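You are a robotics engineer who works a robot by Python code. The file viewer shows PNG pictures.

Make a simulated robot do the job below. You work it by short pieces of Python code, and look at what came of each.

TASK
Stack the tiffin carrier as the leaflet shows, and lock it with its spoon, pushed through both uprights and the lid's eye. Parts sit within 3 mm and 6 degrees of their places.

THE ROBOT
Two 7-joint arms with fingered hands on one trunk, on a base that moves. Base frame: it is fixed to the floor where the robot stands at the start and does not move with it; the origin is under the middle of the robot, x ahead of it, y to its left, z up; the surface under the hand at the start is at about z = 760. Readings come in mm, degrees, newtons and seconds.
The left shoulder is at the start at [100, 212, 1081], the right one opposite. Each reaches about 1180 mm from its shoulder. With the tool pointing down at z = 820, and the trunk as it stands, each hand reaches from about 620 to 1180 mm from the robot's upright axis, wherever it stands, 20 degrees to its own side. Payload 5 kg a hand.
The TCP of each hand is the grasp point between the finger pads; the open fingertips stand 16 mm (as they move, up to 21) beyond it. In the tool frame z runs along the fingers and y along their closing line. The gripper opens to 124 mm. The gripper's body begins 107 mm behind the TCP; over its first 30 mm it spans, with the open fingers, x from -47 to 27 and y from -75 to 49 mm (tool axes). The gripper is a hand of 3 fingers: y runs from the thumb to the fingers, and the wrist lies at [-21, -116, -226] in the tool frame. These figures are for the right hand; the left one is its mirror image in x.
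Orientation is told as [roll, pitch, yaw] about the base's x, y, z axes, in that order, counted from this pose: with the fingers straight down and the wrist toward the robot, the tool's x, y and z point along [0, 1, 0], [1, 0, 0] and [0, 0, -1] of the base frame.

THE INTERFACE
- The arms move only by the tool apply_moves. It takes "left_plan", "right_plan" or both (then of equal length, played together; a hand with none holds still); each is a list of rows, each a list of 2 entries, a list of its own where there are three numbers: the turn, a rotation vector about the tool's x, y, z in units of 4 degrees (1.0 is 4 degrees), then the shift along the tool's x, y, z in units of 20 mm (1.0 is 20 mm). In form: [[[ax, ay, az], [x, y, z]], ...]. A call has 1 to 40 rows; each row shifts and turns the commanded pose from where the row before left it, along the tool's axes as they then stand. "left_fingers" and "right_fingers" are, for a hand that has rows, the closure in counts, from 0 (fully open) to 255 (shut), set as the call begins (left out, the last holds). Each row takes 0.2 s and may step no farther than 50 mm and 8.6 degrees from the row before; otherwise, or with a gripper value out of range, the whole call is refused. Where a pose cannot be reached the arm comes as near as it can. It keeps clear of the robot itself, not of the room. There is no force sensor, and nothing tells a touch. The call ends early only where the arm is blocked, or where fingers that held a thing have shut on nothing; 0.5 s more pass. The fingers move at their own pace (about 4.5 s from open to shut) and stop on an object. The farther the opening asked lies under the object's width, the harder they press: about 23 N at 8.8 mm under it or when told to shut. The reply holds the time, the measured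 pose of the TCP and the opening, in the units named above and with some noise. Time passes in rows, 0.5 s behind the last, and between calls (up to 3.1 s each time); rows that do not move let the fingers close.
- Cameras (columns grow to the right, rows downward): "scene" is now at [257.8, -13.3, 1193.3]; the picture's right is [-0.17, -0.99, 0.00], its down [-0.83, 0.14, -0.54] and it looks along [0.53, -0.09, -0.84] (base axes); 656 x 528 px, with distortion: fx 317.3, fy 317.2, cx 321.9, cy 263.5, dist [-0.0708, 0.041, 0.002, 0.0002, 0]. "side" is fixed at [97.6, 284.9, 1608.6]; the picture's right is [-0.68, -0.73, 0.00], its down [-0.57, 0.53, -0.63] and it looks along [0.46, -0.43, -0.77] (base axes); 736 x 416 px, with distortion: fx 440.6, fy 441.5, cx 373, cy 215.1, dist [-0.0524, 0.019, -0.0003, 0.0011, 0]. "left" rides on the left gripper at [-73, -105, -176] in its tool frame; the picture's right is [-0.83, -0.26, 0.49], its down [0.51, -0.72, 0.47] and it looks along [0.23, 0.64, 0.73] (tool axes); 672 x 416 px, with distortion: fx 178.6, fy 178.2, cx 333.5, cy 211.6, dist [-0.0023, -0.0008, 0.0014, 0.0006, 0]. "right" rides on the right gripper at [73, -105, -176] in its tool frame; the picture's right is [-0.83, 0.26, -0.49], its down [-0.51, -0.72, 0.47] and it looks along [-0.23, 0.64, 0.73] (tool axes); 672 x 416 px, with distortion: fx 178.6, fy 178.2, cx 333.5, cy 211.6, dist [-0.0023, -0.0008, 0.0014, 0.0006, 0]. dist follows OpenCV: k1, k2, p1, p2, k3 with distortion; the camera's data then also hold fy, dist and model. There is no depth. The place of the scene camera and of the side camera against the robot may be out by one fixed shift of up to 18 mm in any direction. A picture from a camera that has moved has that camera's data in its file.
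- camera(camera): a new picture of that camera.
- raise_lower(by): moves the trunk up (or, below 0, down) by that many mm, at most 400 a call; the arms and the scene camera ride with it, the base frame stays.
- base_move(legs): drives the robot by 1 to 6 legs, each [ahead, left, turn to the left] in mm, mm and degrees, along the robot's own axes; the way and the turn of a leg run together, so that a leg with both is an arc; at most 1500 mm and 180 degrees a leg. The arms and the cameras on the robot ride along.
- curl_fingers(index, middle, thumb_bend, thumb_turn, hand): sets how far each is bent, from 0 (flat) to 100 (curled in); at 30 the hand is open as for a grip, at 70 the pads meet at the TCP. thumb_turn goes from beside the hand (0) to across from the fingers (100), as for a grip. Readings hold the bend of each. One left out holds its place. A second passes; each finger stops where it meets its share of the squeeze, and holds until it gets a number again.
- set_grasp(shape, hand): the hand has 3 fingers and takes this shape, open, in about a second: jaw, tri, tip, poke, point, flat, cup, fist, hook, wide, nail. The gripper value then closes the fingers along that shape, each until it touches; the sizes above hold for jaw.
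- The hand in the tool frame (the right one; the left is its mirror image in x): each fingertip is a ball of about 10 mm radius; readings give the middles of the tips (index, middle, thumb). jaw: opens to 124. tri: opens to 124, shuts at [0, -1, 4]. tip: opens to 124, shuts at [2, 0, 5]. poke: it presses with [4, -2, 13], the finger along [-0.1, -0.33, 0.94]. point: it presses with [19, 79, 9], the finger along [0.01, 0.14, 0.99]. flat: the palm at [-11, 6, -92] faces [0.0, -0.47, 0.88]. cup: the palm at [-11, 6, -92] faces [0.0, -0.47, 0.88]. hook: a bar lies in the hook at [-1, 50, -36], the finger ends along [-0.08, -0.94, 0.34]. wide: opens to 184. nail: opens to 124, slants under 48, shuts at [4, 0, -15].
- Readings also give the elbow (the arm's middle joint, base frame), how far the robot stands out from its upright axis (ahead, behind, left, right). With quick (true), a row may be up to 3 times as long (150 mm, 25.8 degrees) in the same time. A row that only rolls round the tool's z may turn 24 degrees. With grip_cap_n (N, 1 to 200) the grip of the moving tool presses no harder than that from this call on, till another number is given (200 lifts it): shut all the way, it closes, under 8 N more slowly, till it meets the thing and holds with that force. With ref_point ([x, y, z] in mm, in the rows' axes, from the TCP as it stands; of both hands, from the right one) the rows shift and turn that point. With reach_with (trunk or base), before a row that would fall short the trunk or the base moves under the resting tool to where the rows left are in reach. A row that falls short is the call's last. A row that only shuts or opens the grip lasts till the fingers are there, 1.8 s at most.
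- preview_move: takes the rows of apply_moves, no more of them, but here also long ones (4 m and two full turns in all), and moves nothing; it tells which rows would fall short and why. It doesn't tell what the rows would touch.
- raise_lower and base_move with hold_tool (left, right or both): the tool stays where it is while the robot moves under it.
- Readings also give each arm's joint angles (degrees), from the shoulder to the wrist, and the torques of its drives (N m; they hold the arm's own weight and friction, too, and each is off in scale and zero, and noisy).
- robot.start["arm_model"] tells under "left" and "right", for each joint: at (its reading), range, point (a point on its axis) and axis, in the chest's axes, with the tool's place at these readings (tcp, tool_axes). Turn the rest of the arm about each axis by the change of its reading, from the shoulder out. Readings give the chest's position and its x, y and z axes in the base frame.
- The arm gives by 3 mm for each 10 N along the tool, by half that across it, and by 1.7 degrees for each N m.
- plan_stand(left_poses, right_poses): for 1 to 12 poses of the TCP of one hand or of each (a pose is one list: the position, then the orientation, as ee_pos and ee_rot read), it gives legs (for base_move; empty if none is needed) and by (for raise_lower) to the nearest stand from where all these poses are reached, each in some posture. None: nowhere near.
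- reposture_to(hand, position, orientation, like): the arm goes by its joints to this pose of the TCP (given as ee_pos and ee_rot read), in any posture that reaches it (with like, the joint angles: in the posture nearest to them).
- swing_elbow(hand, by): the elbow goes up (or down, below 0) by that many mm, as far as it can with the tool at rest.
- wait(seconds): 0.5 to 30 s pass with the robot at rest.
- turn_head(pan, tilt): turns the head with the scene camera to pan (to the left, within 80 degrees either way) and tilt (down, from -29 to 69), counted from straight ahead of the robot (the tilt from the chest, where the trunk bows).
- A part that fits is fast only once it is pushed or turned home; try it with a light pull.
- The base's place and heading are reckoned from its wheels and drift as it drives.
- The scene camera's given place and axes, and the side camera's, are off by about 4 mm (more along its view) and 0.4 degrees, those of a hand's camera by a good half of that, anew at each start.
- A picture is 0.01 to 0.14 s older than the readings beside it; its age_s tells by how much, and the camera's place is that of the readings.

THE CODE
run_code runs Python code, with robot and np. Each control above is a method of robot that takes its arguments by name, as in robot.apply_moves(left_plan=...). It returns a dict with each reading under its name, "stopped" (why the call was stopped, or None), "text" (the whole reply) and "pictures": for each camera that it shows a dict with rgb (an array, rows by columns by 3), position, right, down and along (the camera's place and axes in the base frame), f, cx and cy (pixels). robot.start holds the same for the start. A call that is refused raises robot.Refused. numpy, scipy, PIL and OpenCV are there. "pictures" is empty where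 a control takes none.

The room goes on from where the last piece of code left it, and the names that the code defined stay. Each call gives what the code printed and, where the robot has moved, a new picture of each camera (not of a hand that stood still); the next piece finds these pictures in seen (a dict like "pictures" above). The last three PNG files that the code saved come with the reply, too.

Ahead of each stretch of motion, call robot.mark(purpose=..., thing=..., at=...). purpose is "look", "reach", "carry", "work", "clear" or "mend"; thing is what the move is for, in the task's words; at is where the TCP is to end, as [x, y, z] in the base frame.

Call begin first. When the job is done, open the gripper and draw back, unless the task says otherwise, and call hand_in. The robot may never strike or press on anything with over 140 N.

Request:
begin()

```text
The code runs in /workdir/runs/start0.
clock: 0.0
left_ee_pos: [814.4, 127.9, 1105.4]
left_ee_rot: [0.0, 0.0, 0.0]
left_gripper_width: 123.7
left_shape: jaw
left_bend: [30.0, 30.0, 30.0, 97.0]
left_fingertips: [[-8.7, 70.7, 3.9], [16.5, 71.4, 5.6], [0.2, -71.1, 2.1]]
left_joint angles: [112.2, 25.2, -35.5, 99.1, 44.5, -115.2, 40.4]
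left_joint torques: [49.65, 0.25, 17.47, 2.4, -0.91, 0.67, 0.22]
left_elbow: [534.3, 392.7, 1001.7]
right_ee_pos: [577.9, -383.4, 1086.7]
right_ee_rot: [0.0, 0.0, 0.0]
right_gripper_width: 123.6
right_shape: jaw
right_bend: [30.0, 30.0, 30.0, 97.0]
right_fingertips: [[8.3, 71.4, 4.3], [-16.1, 71.7, 5.1], [-0.2, -71.8, 1.7]]
right_joint angles: [41.1, 104.3, 21.2, 127.7, 92.5, -73.3, 43.8]
right_joint torques: [14.32, 27.82, 11.0, -6.76, -0.91, 0.97, -0.13]
right_elbow: [122.7, -672.1, 1213.6]
trunk travel left (down, up): [-270.0, 293.0]
robot x, y, heading: [-3.0, 0.3, -0.1]
stands out: [911.0, 298.0, 490.0, 764.0]
chest position: [83.9, -0.2, 1093.8]
chest axes: [[0.8049, 0.0, -0.5934], [0.0, 1.0, 0.0], [0.5934, 0.0, 0.8049]]
head pan, tilt: [-9.6, 57.5]
at 0 s; pictures: scene, right, left, side
```

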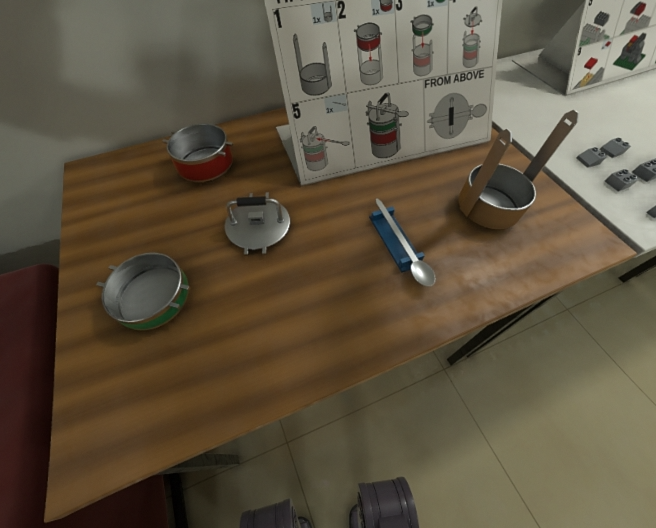

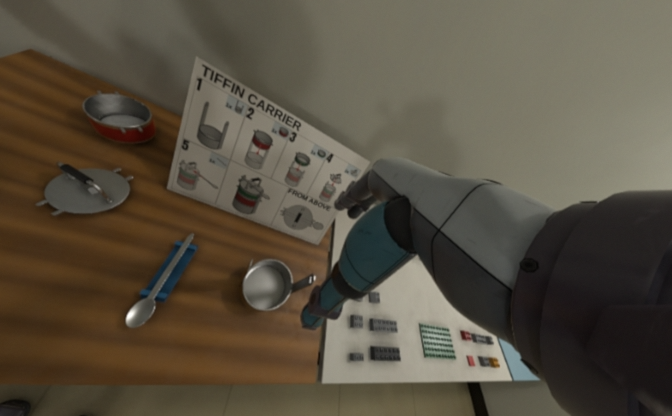

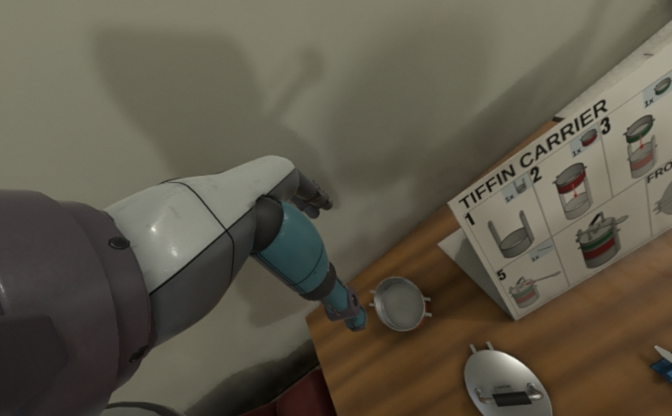

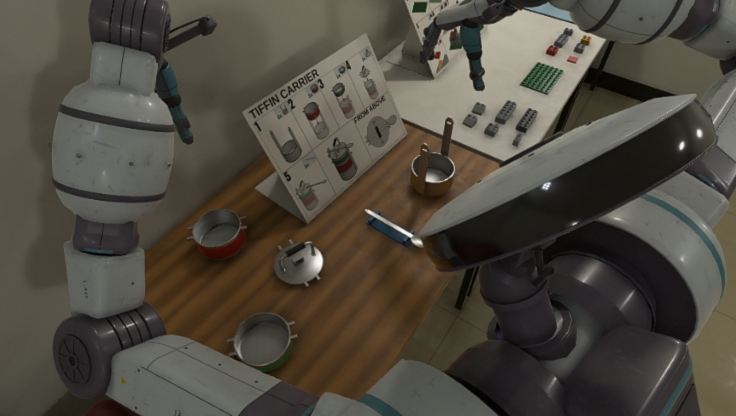

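```python
from PIL import Image
import cv2, json
S=robot.start
print(S.keys())
P=S['pictures']
for k,v in P.items():
    print(k,{a:b for a,b in v.items() if a!='rgb'})
def crop(pic,x0,y0,x1,y1,s,name):
    im=Image.fromarray(np.asarray(pic['rgb']).astype(np.uint8)).crop((x0,y0,x1,y1)).resize(((x1-x0)*s,(y1-y0)*s),Image.BICUBIC); im.save(name)
crop(P['scene'],260,0,510,190,5,'a.png')
crop(P['scene'],440,95,600,245,7,'b.png')
crop(P['scene'],80,110,310,340,5,'c.png')
print(json.dumps(S['arm_model']))
```

```text
dict_keys(['stopped', 'text', 'clock', 'left_ee_pos', 'left_ee_rot', 'left_gripper_width', 'left_shape', 'left_bend', 'left_fingertips', 'left_joint angles', 'left_joint torques', 'left_elbow', 'right_ee_pos', 'right_ee_rot', 'right_gripper_width', 'right_shape', 'right_bend', 'right_fingertips', 'right_joint angles', 'right_joint torques', 'right_elbow', 'trunk travel left (down, up)', 'robot x, y, heading', 'stands out', 'chest position', 'chest axes', 'head pan, tilt', 'pictures', 'arm_model'])
scene {'position': array([ 257.8,  -13.3, 1193.3]), 'right': array([-0.1671, -0.9859,  0.    ]), 'down': array([-0.832 ,  0.141 , -0.5366]), 'along': array([ 0.529 , -0.0897, -0.8438]), 'f': 317.3, 'cx': 321.9, 'cy': 263.5, 'fy': 317.2, 'dist': array([-0.0708,  0.041 ,  0.002 ,  0.0002,  0.    ]), 'model': 'radial', 'age_s': 0.122}
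right {'position': array([ 472.3, -309.7, 1262.5]), 'right': array([ 0.2607, -0.8304,  0.4922]), 'down': array([-0.7211, -0.5066, -0.4726]), 'along': array([ 0.6419, -0.2318, -0.7309]), 'f': 178.6, 'cx': 333.5, 'cy': 211.6, 'fy': 178.2, 'dist': array([-0.0023, -0.0008,  0.0014,  0.0006,  0.    ]), 'model': 'radial', 'age_s': 0.11}
left {'position': array([ 710.2,   54.4, 1281.2]), 'right': array([-0.2624, -0.8302, -0.4919]), 'down': array([-0.7221,  0.507 , -0.4706]), 'along': array([ 0.64  ,  0.2317, -0.7326]), 'f': 178.6, 'cx': 333.5, 'cy': 211.6, 'fy': 178.2, 'dist': array([-0.0023, -0.0008,  0.0014,  0.0006,  0.    ]), 'model': 'radial', 'age_s': 0.127}
side {'position': array([  97.6,  284.9, 1608.6]), 'right': array([-0.6814, -0.7319,  0.    ]), 'down': array([-0.5661,  0.5271, -0.6338]), 'along': array([ 0.4639, -0.4319, -0.7735]), 'f': 440.6, 'cx': 373.0, 'cy': 215.1, 'fy': 441.5, 'dist': array([-0.0524,  0.019 , -0.0003,  0.0011,  0.    ]), 'model': 'radial', 'age_s': 0.096}
{"left": {"at": [112.22, 25.24, -35.5, 99.12, 44.51, -115.17, 40.38], "range": [[-66.0, 170.0], [-23.0, 147.0], [-147.0, 147.0], [2.0, 144.0], [-164.0, 164.0], [-115.0, 115.0], [-172.0, 172.0]], "point": [[20.0, 127.9, 0.0], [20.0, 211.7, 0.0], [140.2, 272.9, 49.1], [417.8, 396.9, 194.0], [417.3, 326.2, 321.5], [354.2, 150.1, 556.5], [406.9, 150.2, 540.8]], "axis": [[0.0, -1.0, 0.0], [-0.3781, 0.0, 0.9258], [-0.8374, -0.4265, -0.342], [0.541, -0.7364, -0.4063], [0.2103, 0.5862, -0.7824], [-0.185, -0.762, -0.6206], [-0.9583, -0.0002, 0.2859]], "slides": [false, false, false, false, false, false, false], "tcp": [581.2, 128.8, 443.6], "tool_axes": [[-0.0002, 1.0, -0.0002], [0.805, 0.0003, 0.5932], [0.5932, 0.0, -0.805]]}, "right": {"at": [41.12, 104.27, 21.18, 127.68, 92.46, -73.31, 43.82], "range":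 [[-66.0, 170.0], [-23.0, 147.0], [-147.0, 147.0], [2.0, 144.0], [-164.0, 164.0], [-115.0, 115.0], [-172.0, 172.0]], "point": [[20.0, -128.0, 0.0], [20.0, -211.7, 0.0], [-3.3, -350.8, 26.6], [-40.6, -672.2, 120.3], [32.0, -604.1, 226.9], [174.0, -405.1, 401.2], [226.7, -405.1, 385.5]], "axis": [[0.0, -1.0, 0.0], [-0.7534, 0.0, -0.6576], [-0.1621, -0.9691, 0.1857], [-0.8664, 0.2299, 0.4433], [0.4729, 0.6628, 0.5806], [0.1975, -0.7218, 0.6633], [0.9584, -0.0002, -0.2855]], "slides": [false, false, false, false, false, false, false], "tcp": [401.0, -383.7, 288.5], "tool_axes": [[0.0003, 1.0, 0.0003], [0.8048, -0.0004, 0.5936], [0.5936, 0.0001, -0.8048]]}}
at 0 s; pictures: a.png, b.png, c.png
```

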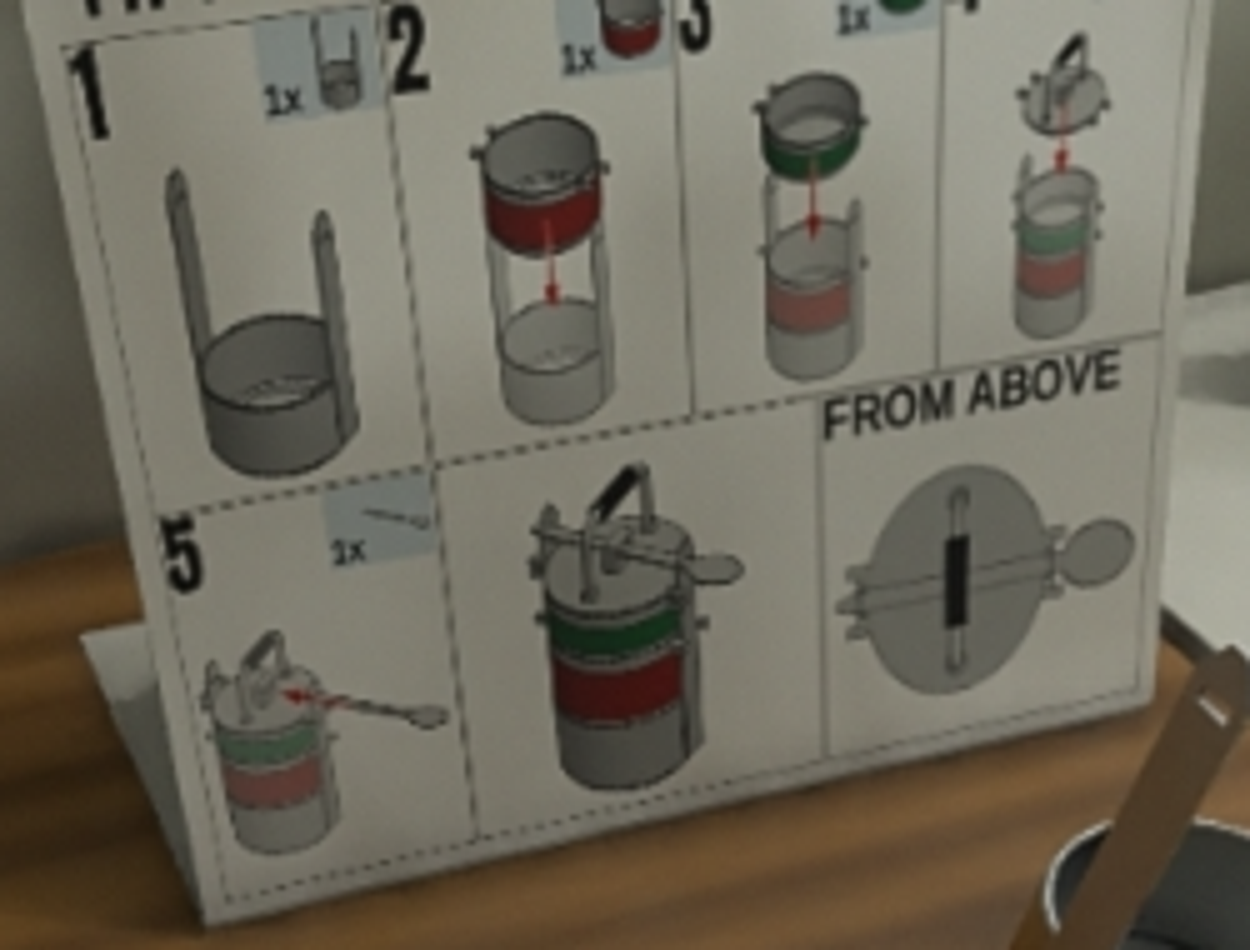

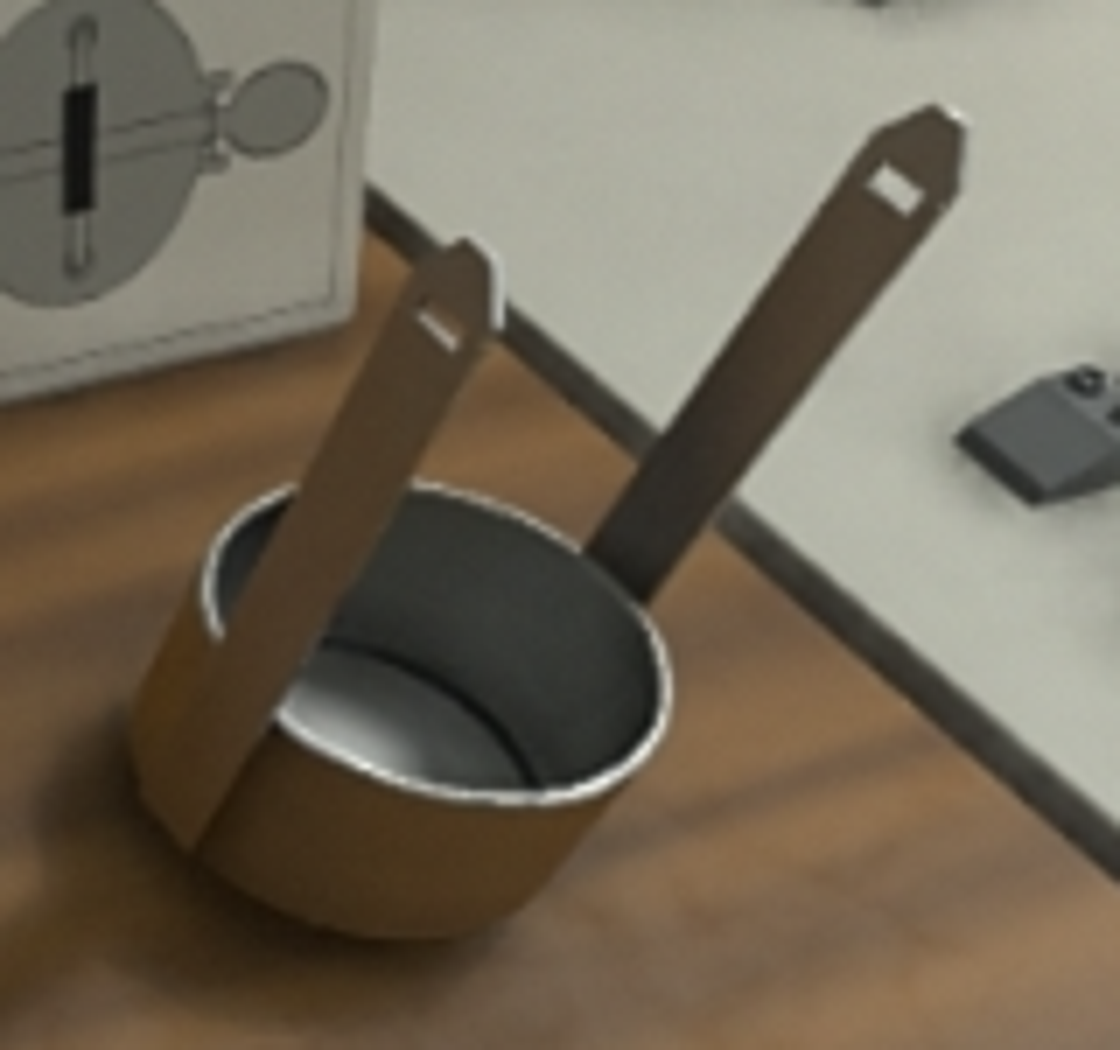

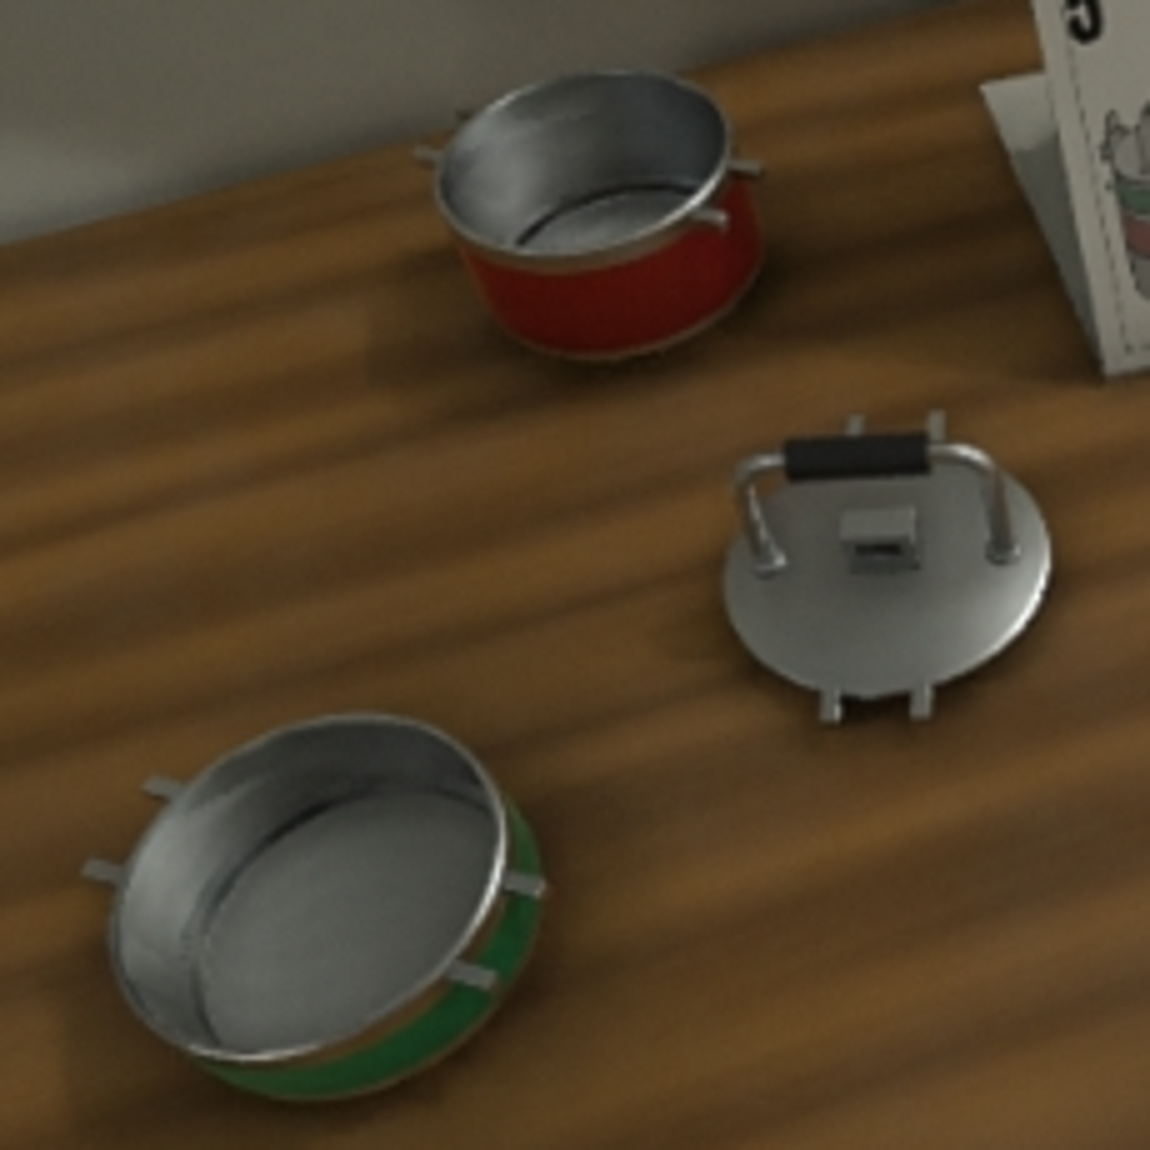

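```python
def grab(cam,n=8):
    ims=[];ps=[]
    for i in range(n):
        r=robot.camera(camera=cam); p=r['pictures'][cam]; ims.append(np.asarray(p['rgb']).astype(float)); ps.append(p)
    p=dict(ps[-1]); p['rgb']=np.mean(ims,0)
    for k in ['position','right','down','along']:
        p[k]=np.mean([q[k] for q in ps],0)
    return p
A0={c:grab(c) for c in ['scene','side','left','right']}
r=robot.camera(camera='scene'); print(r['text'])
for k,v in A0.items():
    print(k,{a:b for a,b in v.items() if a!='rgb'})
crop(A0['side'],170,190,350,385,6,'a.png')
crop(A0['side'],345,105,485,265,7,'b.png')
crop(A0['scene'],350,185,460,300,9,'c.png')
```

```text
taken
scene {'position': array([ 257.8,  -13.3, 1193.3]), 'right': array([-0.1671, -0.9859,  0.    ]), 'down': array([-0.832 ,  0.141 , -0.5366]), 'along': array([ 0.529 , -0.0897, -0.8438]), 'f': 317.3, 'cx': 321.9, 'cy': 263.5, 'fy': 317.2, 'dist': array([-0.0708,  0.041 ,  0.002 ,  0.0002,  0.    ]), 'model': 'radial', 'age_s': 0.122}
side {'position': array([  97.6,  284.9, 1608.6]), 'right': array([-0.6814, -0.7319,  0.    ]), 'down': array([-0.5661,  0.5271, -0.6338]), 'along': array([ 0.4639, -0.4319, -0.7735]), 'f': 440.6, 'cx': 373.0, 'cy': 215.1, 'fy': 441.5, 'dist': array([-0.0524,  0.019 , -0.0003,  0.0011,  0.    ]), 'model': 'radial', 'age_s': 0.096}
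left {'position': array([ 710.2,   54.4, 1281.2]), 'right': array([-0.2624, -0.8302, -0.4919]), 'down': array([-0.7221,  0.507 , -0.4706]), 'along': array([ 0.64  ,  0.2317, -0.7326]), 'f': 178.6, 'cx': 333.5, 'cy': 211.6, 'fy': 178.2, 'dist': array([-0.0023, -0.0008,  0.0014,  0.0006,  0.    ]), 'model': 'radial', 'age_s': 0.127}
right {'position': array([ 472.3, -309.7, 1262.5]), 'right': array([ 0.2607, -0.8304,  0.4922]), 'down': array([-0.7211, -0.5066, -0.4726]), 'along': array([ 0.6419, -0.2318, -0.7309]), 'f': 178.6, 'cx': 333.5, 'cy': 211.6, 'fy': 178.2, 'dist': array([-0.0023, -0.0008,  0.0014,  0.0006,  0.    ]), 'model': 'radial', 'age_s': 0.11}
at 0 s; pictures: a.png, b.png, c.png
```

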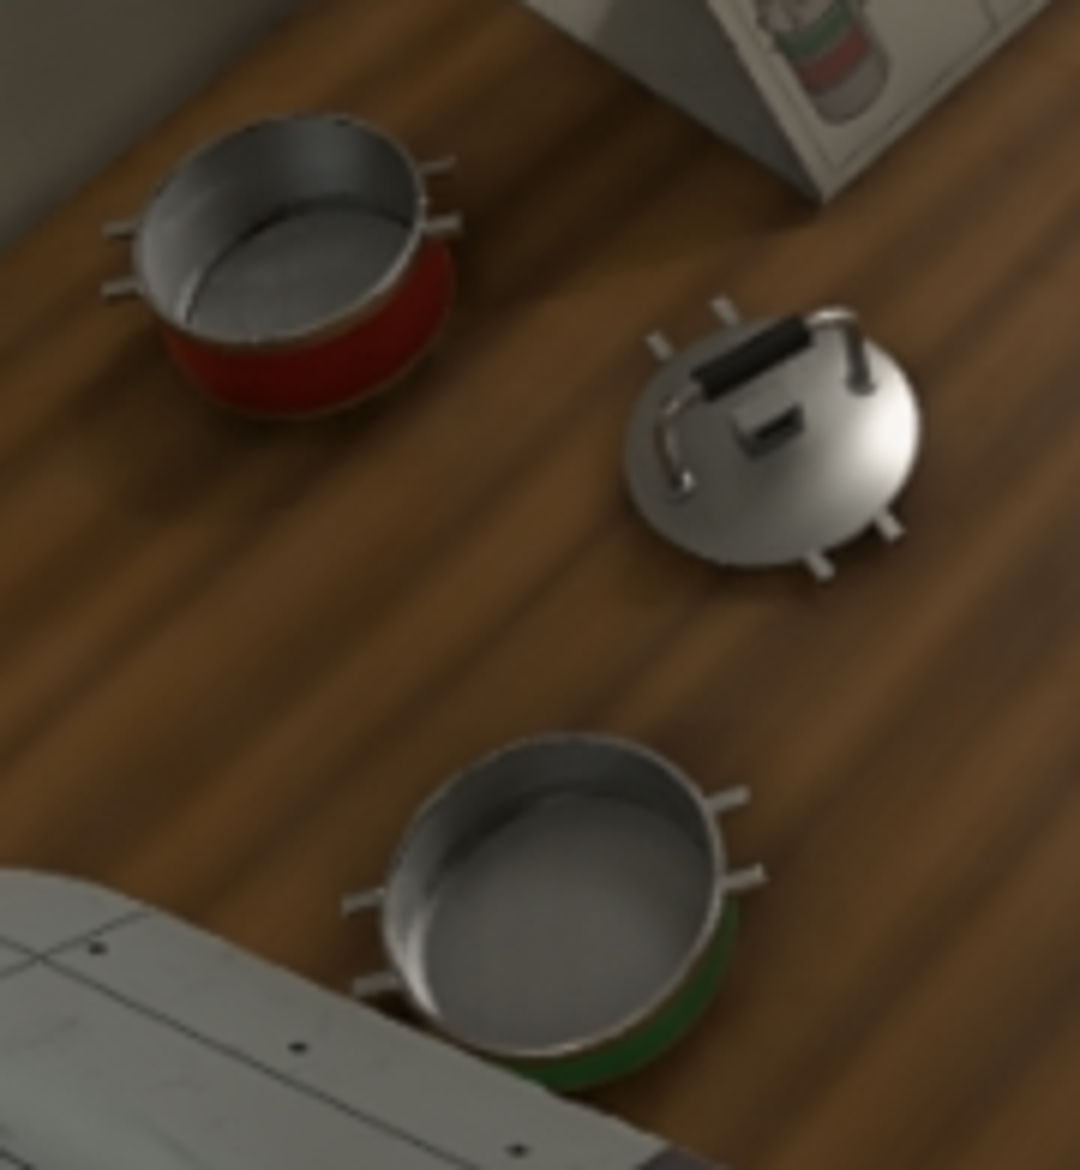

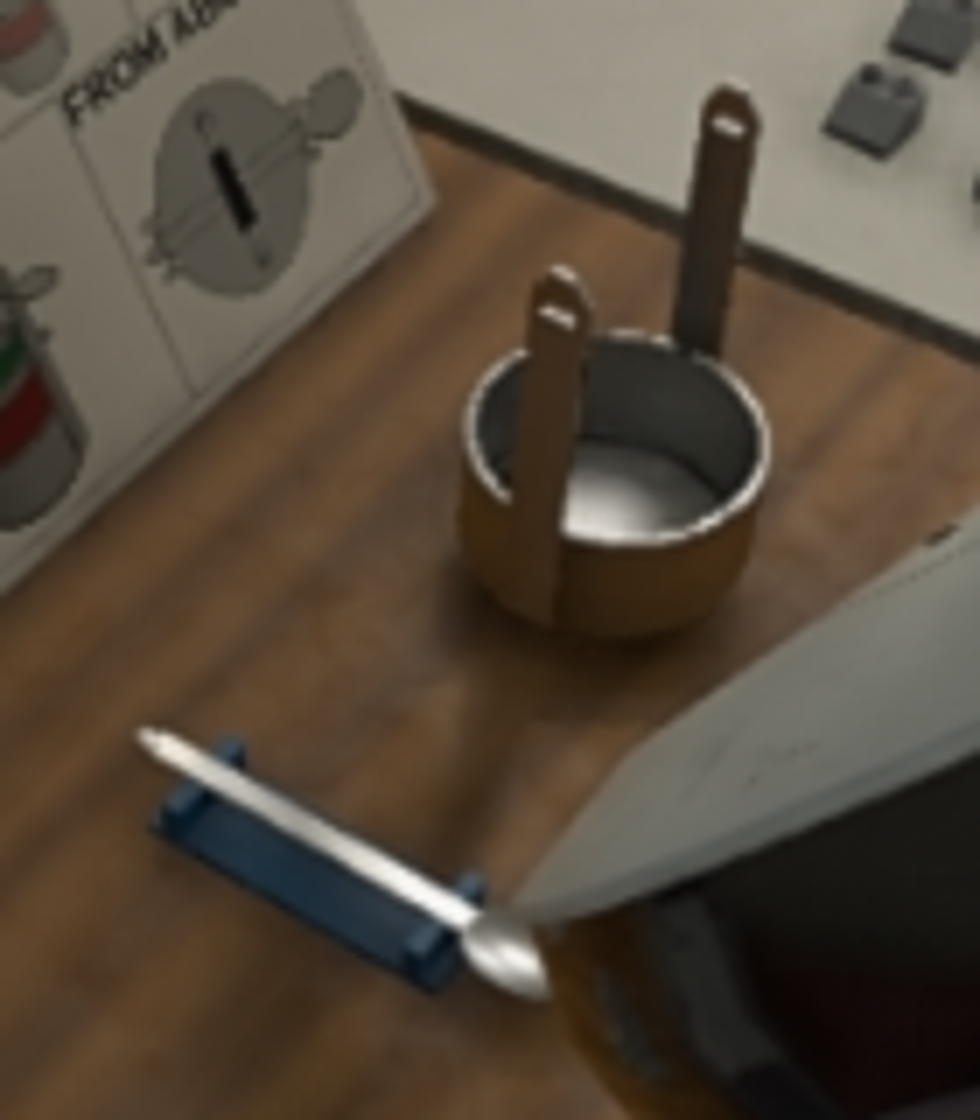

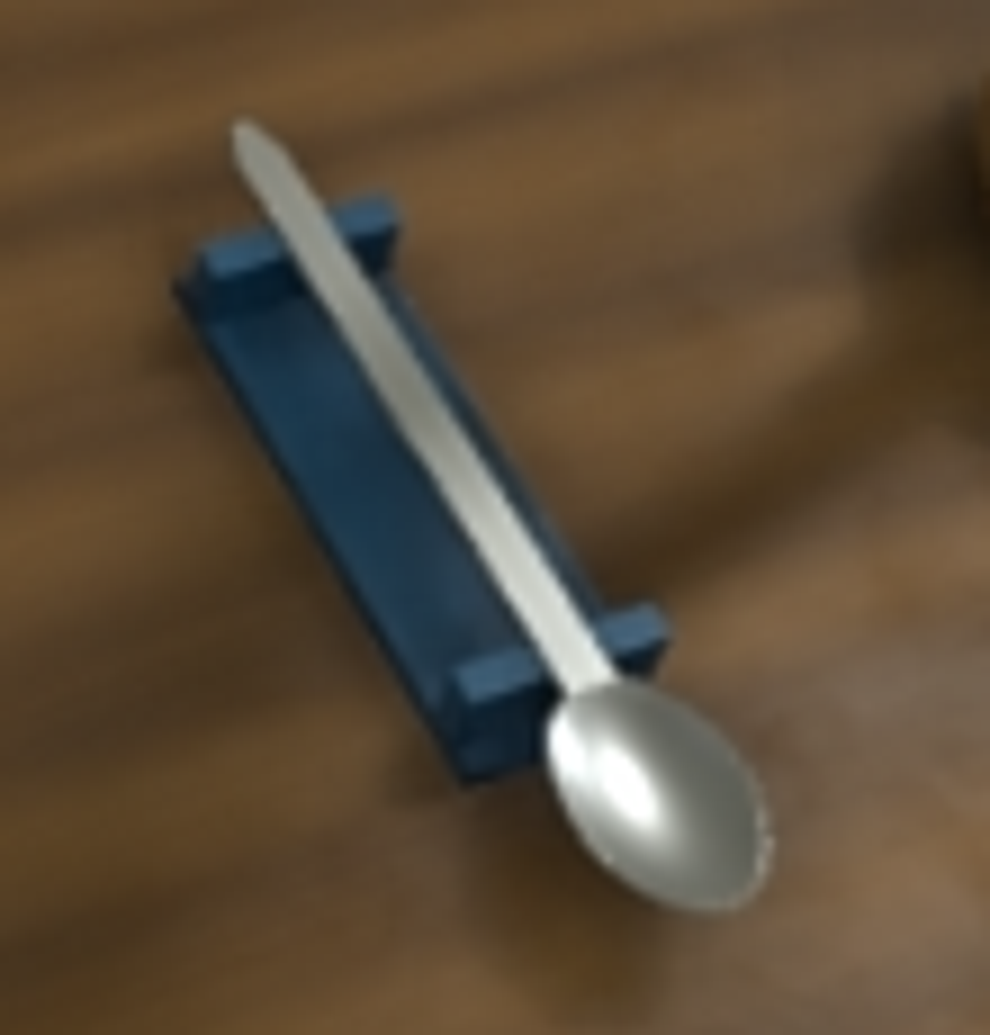

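```python
crop(A0['right'],110,220,340,340,6,'a.png')
crop(A0['right'],25,80,175,230,7,'b.png')
crop(A0['left'],355,265,575,416,6,'c.png')
```

```text
at 0 s; pictures: a.png, b.png, c.png
```

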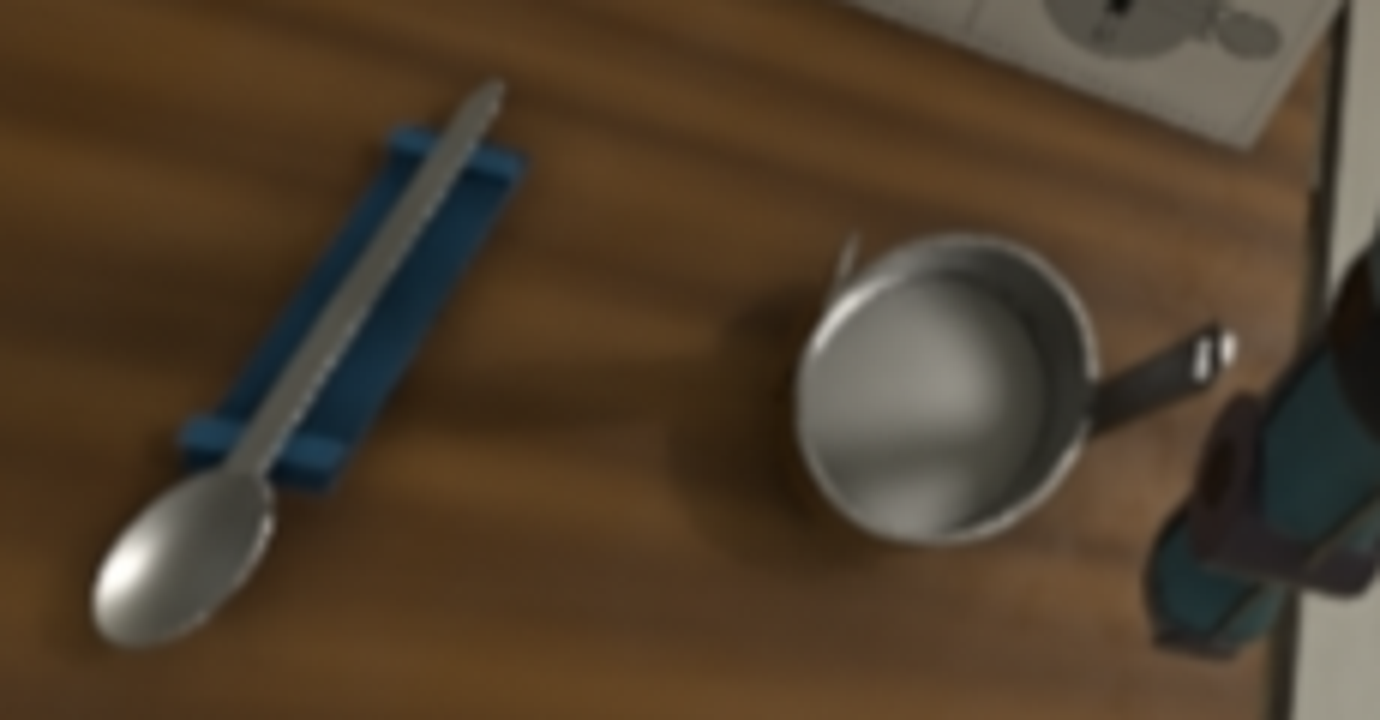

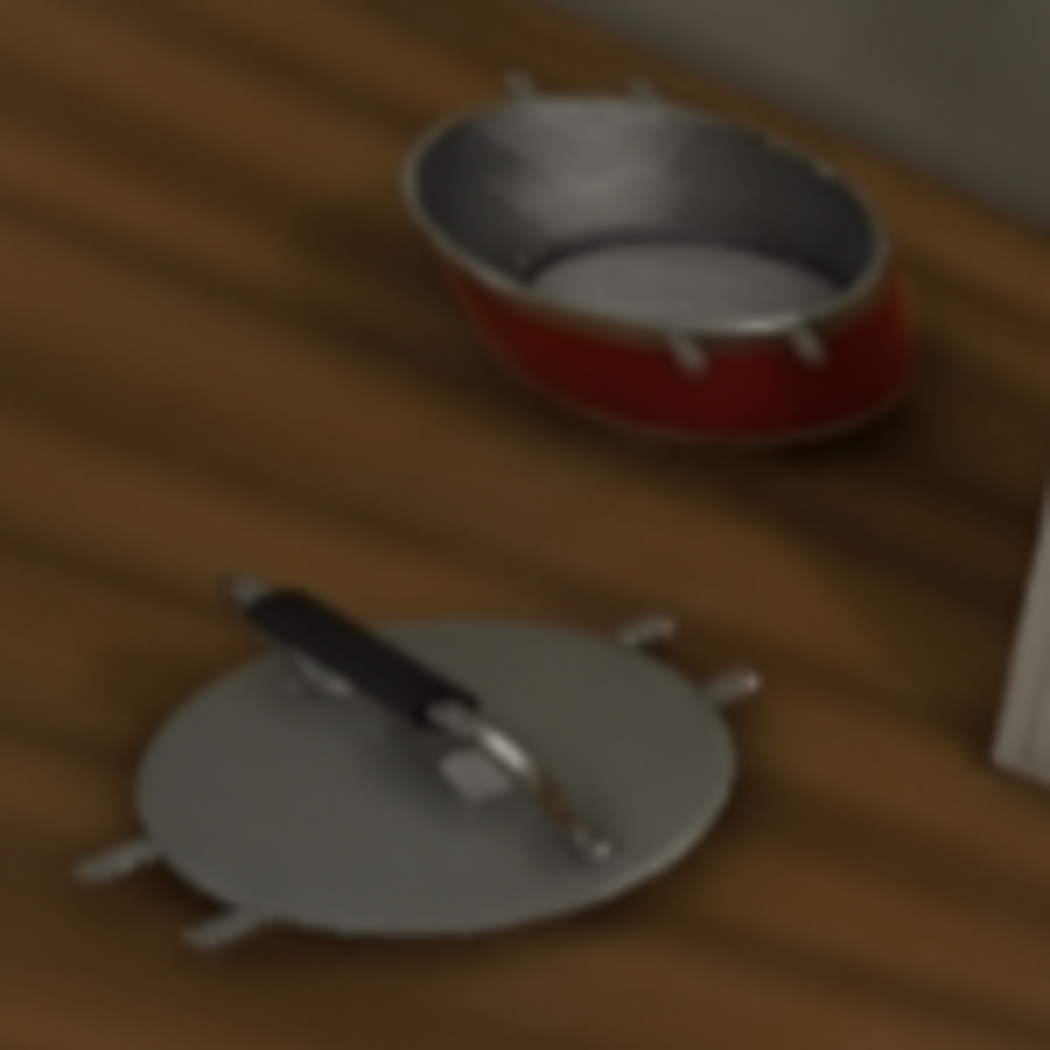

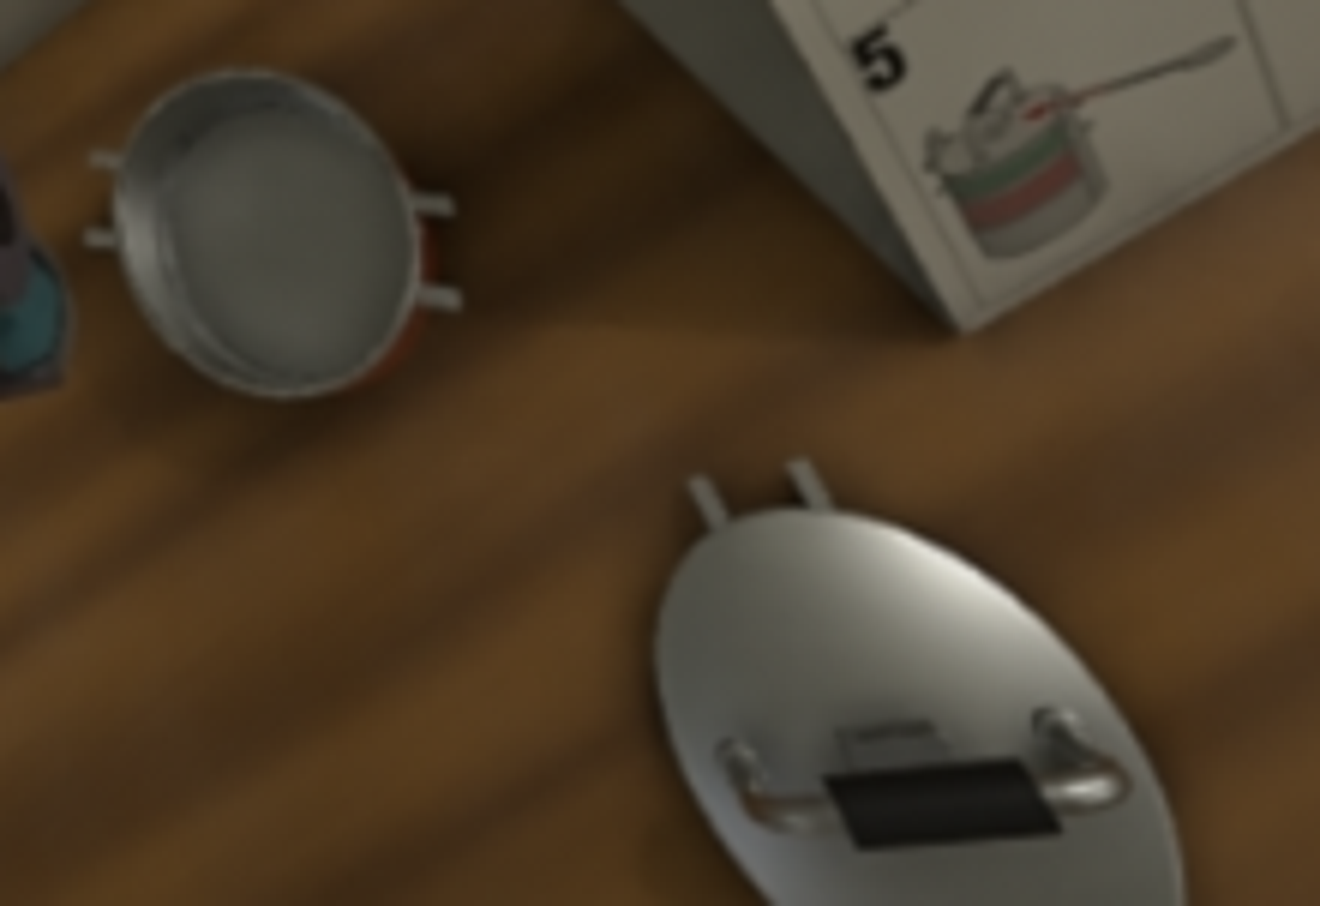

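```python
from scipy.spatial.transform import Rotation as Rot
from scipy.optimize import least_squares
np.set_printoptions(precision=2,suppress=True,linewidth=150)
def camR(p):
    M=np.array([p['right'],p['down'],p['along']]).T
    U,_,Vt=np.linalg.svd(M); return U@Vt
def proj(p,X):
    X=np.atleast_2d(X); Y=(X-p['position'])@camR(p)
    x=Y[:,0]/Y[:,2]; y=Y[:,1]/Y[:,2]; k1,k2,p1,p2,k3=p['dist']; r2=x*x+y*y
    g=1+k1*r2+k2*r2**2+k3*r2**3
    xd=x*g+2*p1*x*y+p2*(r2+2*x*x); yd=y*g+p1*(r2+2*y*y)+2*p2*x*y
    return np.stack([p['f']*xd+p['cx'],p['fy']*yd+p['cy']],1)
def ray(p,uv):
    K=np.array([[p['f'],0,p['cx']],[0,p['fy'],p['cy']],[0,0,1.]])
    n=cv2.undistortPointsIter(np.array(uv,float).reshape(-1,1,2),K,np.array(p['dist'],float),None,None,(3,100,1e-9)).reshape(-1,2)
    d=np.c_[n,np.ones(len(n))]@camR(p).T
    return d/np.linalg.norm(d,axis=1,keepdims=True)
def onz(p,uv,z):
    d=ray(p,uv); t=(z-p['position'][2])/d[:,2]; return p['position']+d*t[:,None]
def adj(p,d):
    # d: shift(3) and rot(3,deg) in camera axes
    q=dict(p); R=camR(p); q['position']=p['position']+R@d[:3]
    R2=R@Rot.from_rotvec(np.radians(d[3:6])).as_matrix(); q['right'],q['down'],q['along']=R2.T; return q
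def uc(x0,y0,s,u,v): return (x0+u/s-.5,y0+v/s-.5)
obs=[]
def add(cam,c,d):
    for k,(u,v) in d.items(): obs.append((cam,k,uc(*c,u,v)))
add('scene',(80,110,5),dict(Rrn=(724,219),Rrf=(763,170),Rln=(416,152),Rlf=(457,114),Lnl=(830,717),Lnr=(920,712),Lfl=(856,418),Lfr=(937,413),Glf=(148,783),Gln=(85,866),Grf=(544,886),Grn=(494,980),leafL=(1106,377)))
add('side',(170,190,6),dict(Rlf=(104,232),Rln=(103,292),Rrf=(456,162),Rrn=(460,222),Lfl=(651,336),Lfr=(718,298),Lnl=(826,577),Lnr=(895,536),Glf=(343,908),Gln=(355,990),Grf=(747,794),Grn=(763,875),leafL=(824,203)))
add('right',(25,80,7),dict(Rln=(513,76),Rlf=(637,82),Rrn=(698,368),Rrf=(818,358),Lfl=(674,624),Lfr=(758,680),Lnl=(78,872),Lnr=(188,940),leafL=(993,762)))
add('left',(355,265,6),dict(Rlf=(91,158),Rln=(85,238),Rrf=(454,206),Rrn=(461,300),Lfl=(697,479),Lfr=(797,461),leafL=(962,335)))
add('scene',(350,185,9),dict(Stip=(243,122),Sneck=(592,688),Send=(733,908)))
add('side',(345,105,7),dict(Stip=(140,735),Sneck=(478,920),Un=(563,272),Uf=(731,88),Hn=(558,317),Hf=(729,125),leafR=(437,205)))
add('right',(110,220,6),dict(Stip=(498,82),Sneck=(246,470),Send=(118,640),Uf=(1230,345),Hf=(1205,357),leafR=(1248,150)))
add('scene',(440,95,7),dict(Un=(478,245),Uf=(948,110),Hn=(437,325),Hf=(895,190),leafR=(352,328)))
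def tri(l):
    A=np.zeros((3,3));b=np.zeros(3)
    for p,uv in l:
        d=ray(p,uv)[0];M=np.eye(3)-np.outer(d,d);A+=M;b+=M@p['position']
    return np.linalg.solve(A,b)
names=sorted({o[1] for o in obs}); cams=['scene','side','left','right']
X0=np.array([tri([(A0[c],uv) for c,k,uv in obs if k==n]) for n in names])
sig={'scene':[9,9,9,.4,.4,.4],'side':[9,9,9,.4,.4,.4],'left':[2,2,2.5,.3,.3,.3],'right':[2,2,2.5,.3,.3,.3]}
def res(x):
    D=x[:24].reshape(4,6);X=x[24:].reshape(-1,3);C={c:adj(A0[c],D[i]) for i,c in enumerate(cams)}
    r=[(proj(C[c],X[names.index(k)])[0]-uv)/.4 for c,k,uv in obs]
    return np.r_[np.ravel(r),np.ravel([D[i]/sig[c] for i,c in enumerate(cams)])]
s=least_squares(res,np.r_[np.zeros(24),X0.ravel()],loss='soft_l1')
D0=s.x[:24].reshape(4,6);XP=dict(zip(names,s.x[24:].reshape(-1,3)))
print(D0); C0={c:adj(A0[c],D0[i]) for i,c in enumerate(cams)}
for c in cams: print(c,C0[c]['position']-A0[c]['position'])
for n in names: print(n,XP[n])
print(np.sqrt(np.mean(s.fun[:2*len(obs)]**2))*.4)
```

```text
[[-2.95  8.05  3.97 -0.07 -0.08  0.66]
 [-0.59  2.    7.87 -0.07 -0.08  0.3 ]
 [ 0.24  1.47  1.1  -0.11 -0.09  0.02]
 [ 2.43 -0.98 -1.4   0.03  0.09 -0.07]]
scene [-4.1   3.69 -7.67]
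side [ 2.92 -1.91 -7.35]
left [-0.42  0.8  -1.62]
right [ 0.44 -1.2   2.68]
Glf [543.57 256.24 805.46]
Gln [516.73 267.91 807.15]
Grf [486.89 137.76 806.55]
Grn [461.53 150.64 804.62]
Hf [ 591.45 -422.62  922.76]
Hn [ 567.32 -309.22  922.03]
Lfl [676.07  46.16 780.38]
Lfr [672.7   17.45 780.61]
Lnl [545.77  62.06 783.51]
Lnr [541.97  33.68 783.76]
Rlf [825.41 182.91 824.57]
Rln [799.7  195.98 826.11]
Rrf [763.12  67.25 824.89]
Rrn [737.9   81.27 824.5 ]
Send [ 436.12 -195.24  792.91]
Sneck [ 480.92 -189.27  789.63]
Stip [ 613.37 -165.01  791.23]
Uf [ 593.04 -423.63  938.46]
Un [ 570.84 -312.35  936.67]
leafL [687.04 -44.39 773.61]
leafR [ 752.56 -456.5   768.92]
0.23081572965282648
at 0 s; pictures: none, as the robot has not moved
```

```python
def circ(c,r,z,n=90):
    t=np.linspace(0,2*np.pi,n+1); return np.c_[c[0]+r*np.cos(t),c[1]+r*np.sin(t),np.full(n+1,z)]
def ov(pic,curves,box,s,name=None,gain=1.0,pts=None):
    x0,y0,x1,y1=box
    a=np.clip(255*(np.asarray(pic['rgb'])/255.)**(1/gain),0,255).astype(np.uint8)
    im=np.array(Image.fromarray(a).crop(box).resize(((x1-x0)*s,(y1-y0)*s),Image.BICUBIC))
    cols=[(0,255,255),(255,255,0),(255,0,255),(0,255,0),(255,128,0)]
    for i,c in enumerate(curves):
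        uv=(proj(pic,c)+.5-[x0,y0])*s-.5
        cv2.polylines(im,[np.round(uv*16).astype(np.int32)],False,cols[i%5],1,cv2.LINE_AA,4)
    if pts is not None:
        for u,v in (proj(pic,pts)+.5-[x0,y0])*s-.5:
            cv2.drawMarker(im,(int(round(u)),int(round(v))),(255,0,0),cv2.MARKER_CROSS,10,1)
    if name: Image.fromarray(im).save(name)
    return im
def boxof(pic,X,m=8):
    uv=proj(pic,X); a=np.floor(uv.min(0)-m).astype(int); b=np.ceil(uv.max(0)+m).astype(int); return (int(a[0]),int(a[1]),int(b[0]),int(b[1]))
def tile(ims,name,cols=2):
    h=max(i.shape[0] for i in ims);w=max(i.shape[1] for i in ims);rows=(len(ims)+cols-1)//cols
    T=np.zeros((rows*h,cols*w,3),np.uint8)
    for k,i in enumerate(ims): T[(k//cols)*h:(k//cols)*h+i.shape[0],(k%cols)*w:(k%cols)*w+i.shape[1]]=i
    Image.fromarray(T).save(name)
def show(pics,curves,name,size=700,gain=1.3,cols=2,m=8,pts=None,focus=None):
    ims=[]
    for p in pics:
        b=boxof(p,np.vstack(curves) if focus is None else focus,m); s=max(1,int(size/max(b[2]-b[0],b[3]-b[1]))); ims.append(ov(p,curves,b,s,gain=gain,pts=pts))
    tile(ims,name,cols)
cR=np.mean([XP[k] for k in XP if k[0]=='R'],0);cG=np.mean([XP[k] for k in XP if k[0]=='G'],0);cL=np.mean([XP[k] for k in XP if k[0]=='L'],0);cB=(XP['Un']+XP['Uf'])/2
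print(cR,cG,cL,cB)
show([C0[c] for c in cams],[circ(cR,54,827),circ(cR,54,772)],'a.png')
show([C0[c] for c in ['scene','side']],[circ(cG,54,807),circ(cG,54,772)],'b.png')
show([C0[c] for c in ['scene','side','right']],[circ(cB,54,822),circ(cB,54,768),np.array([XP['Un'],XP['Uf']])],'c.png')
```

```text
[781.53 131.85 825.02] [502.18 203.14 805.95] [609.13  39.83 782.06] [ 581.94 -367.99  937.56]
at 0 s; pictures: a.png, b.png, c.png
```

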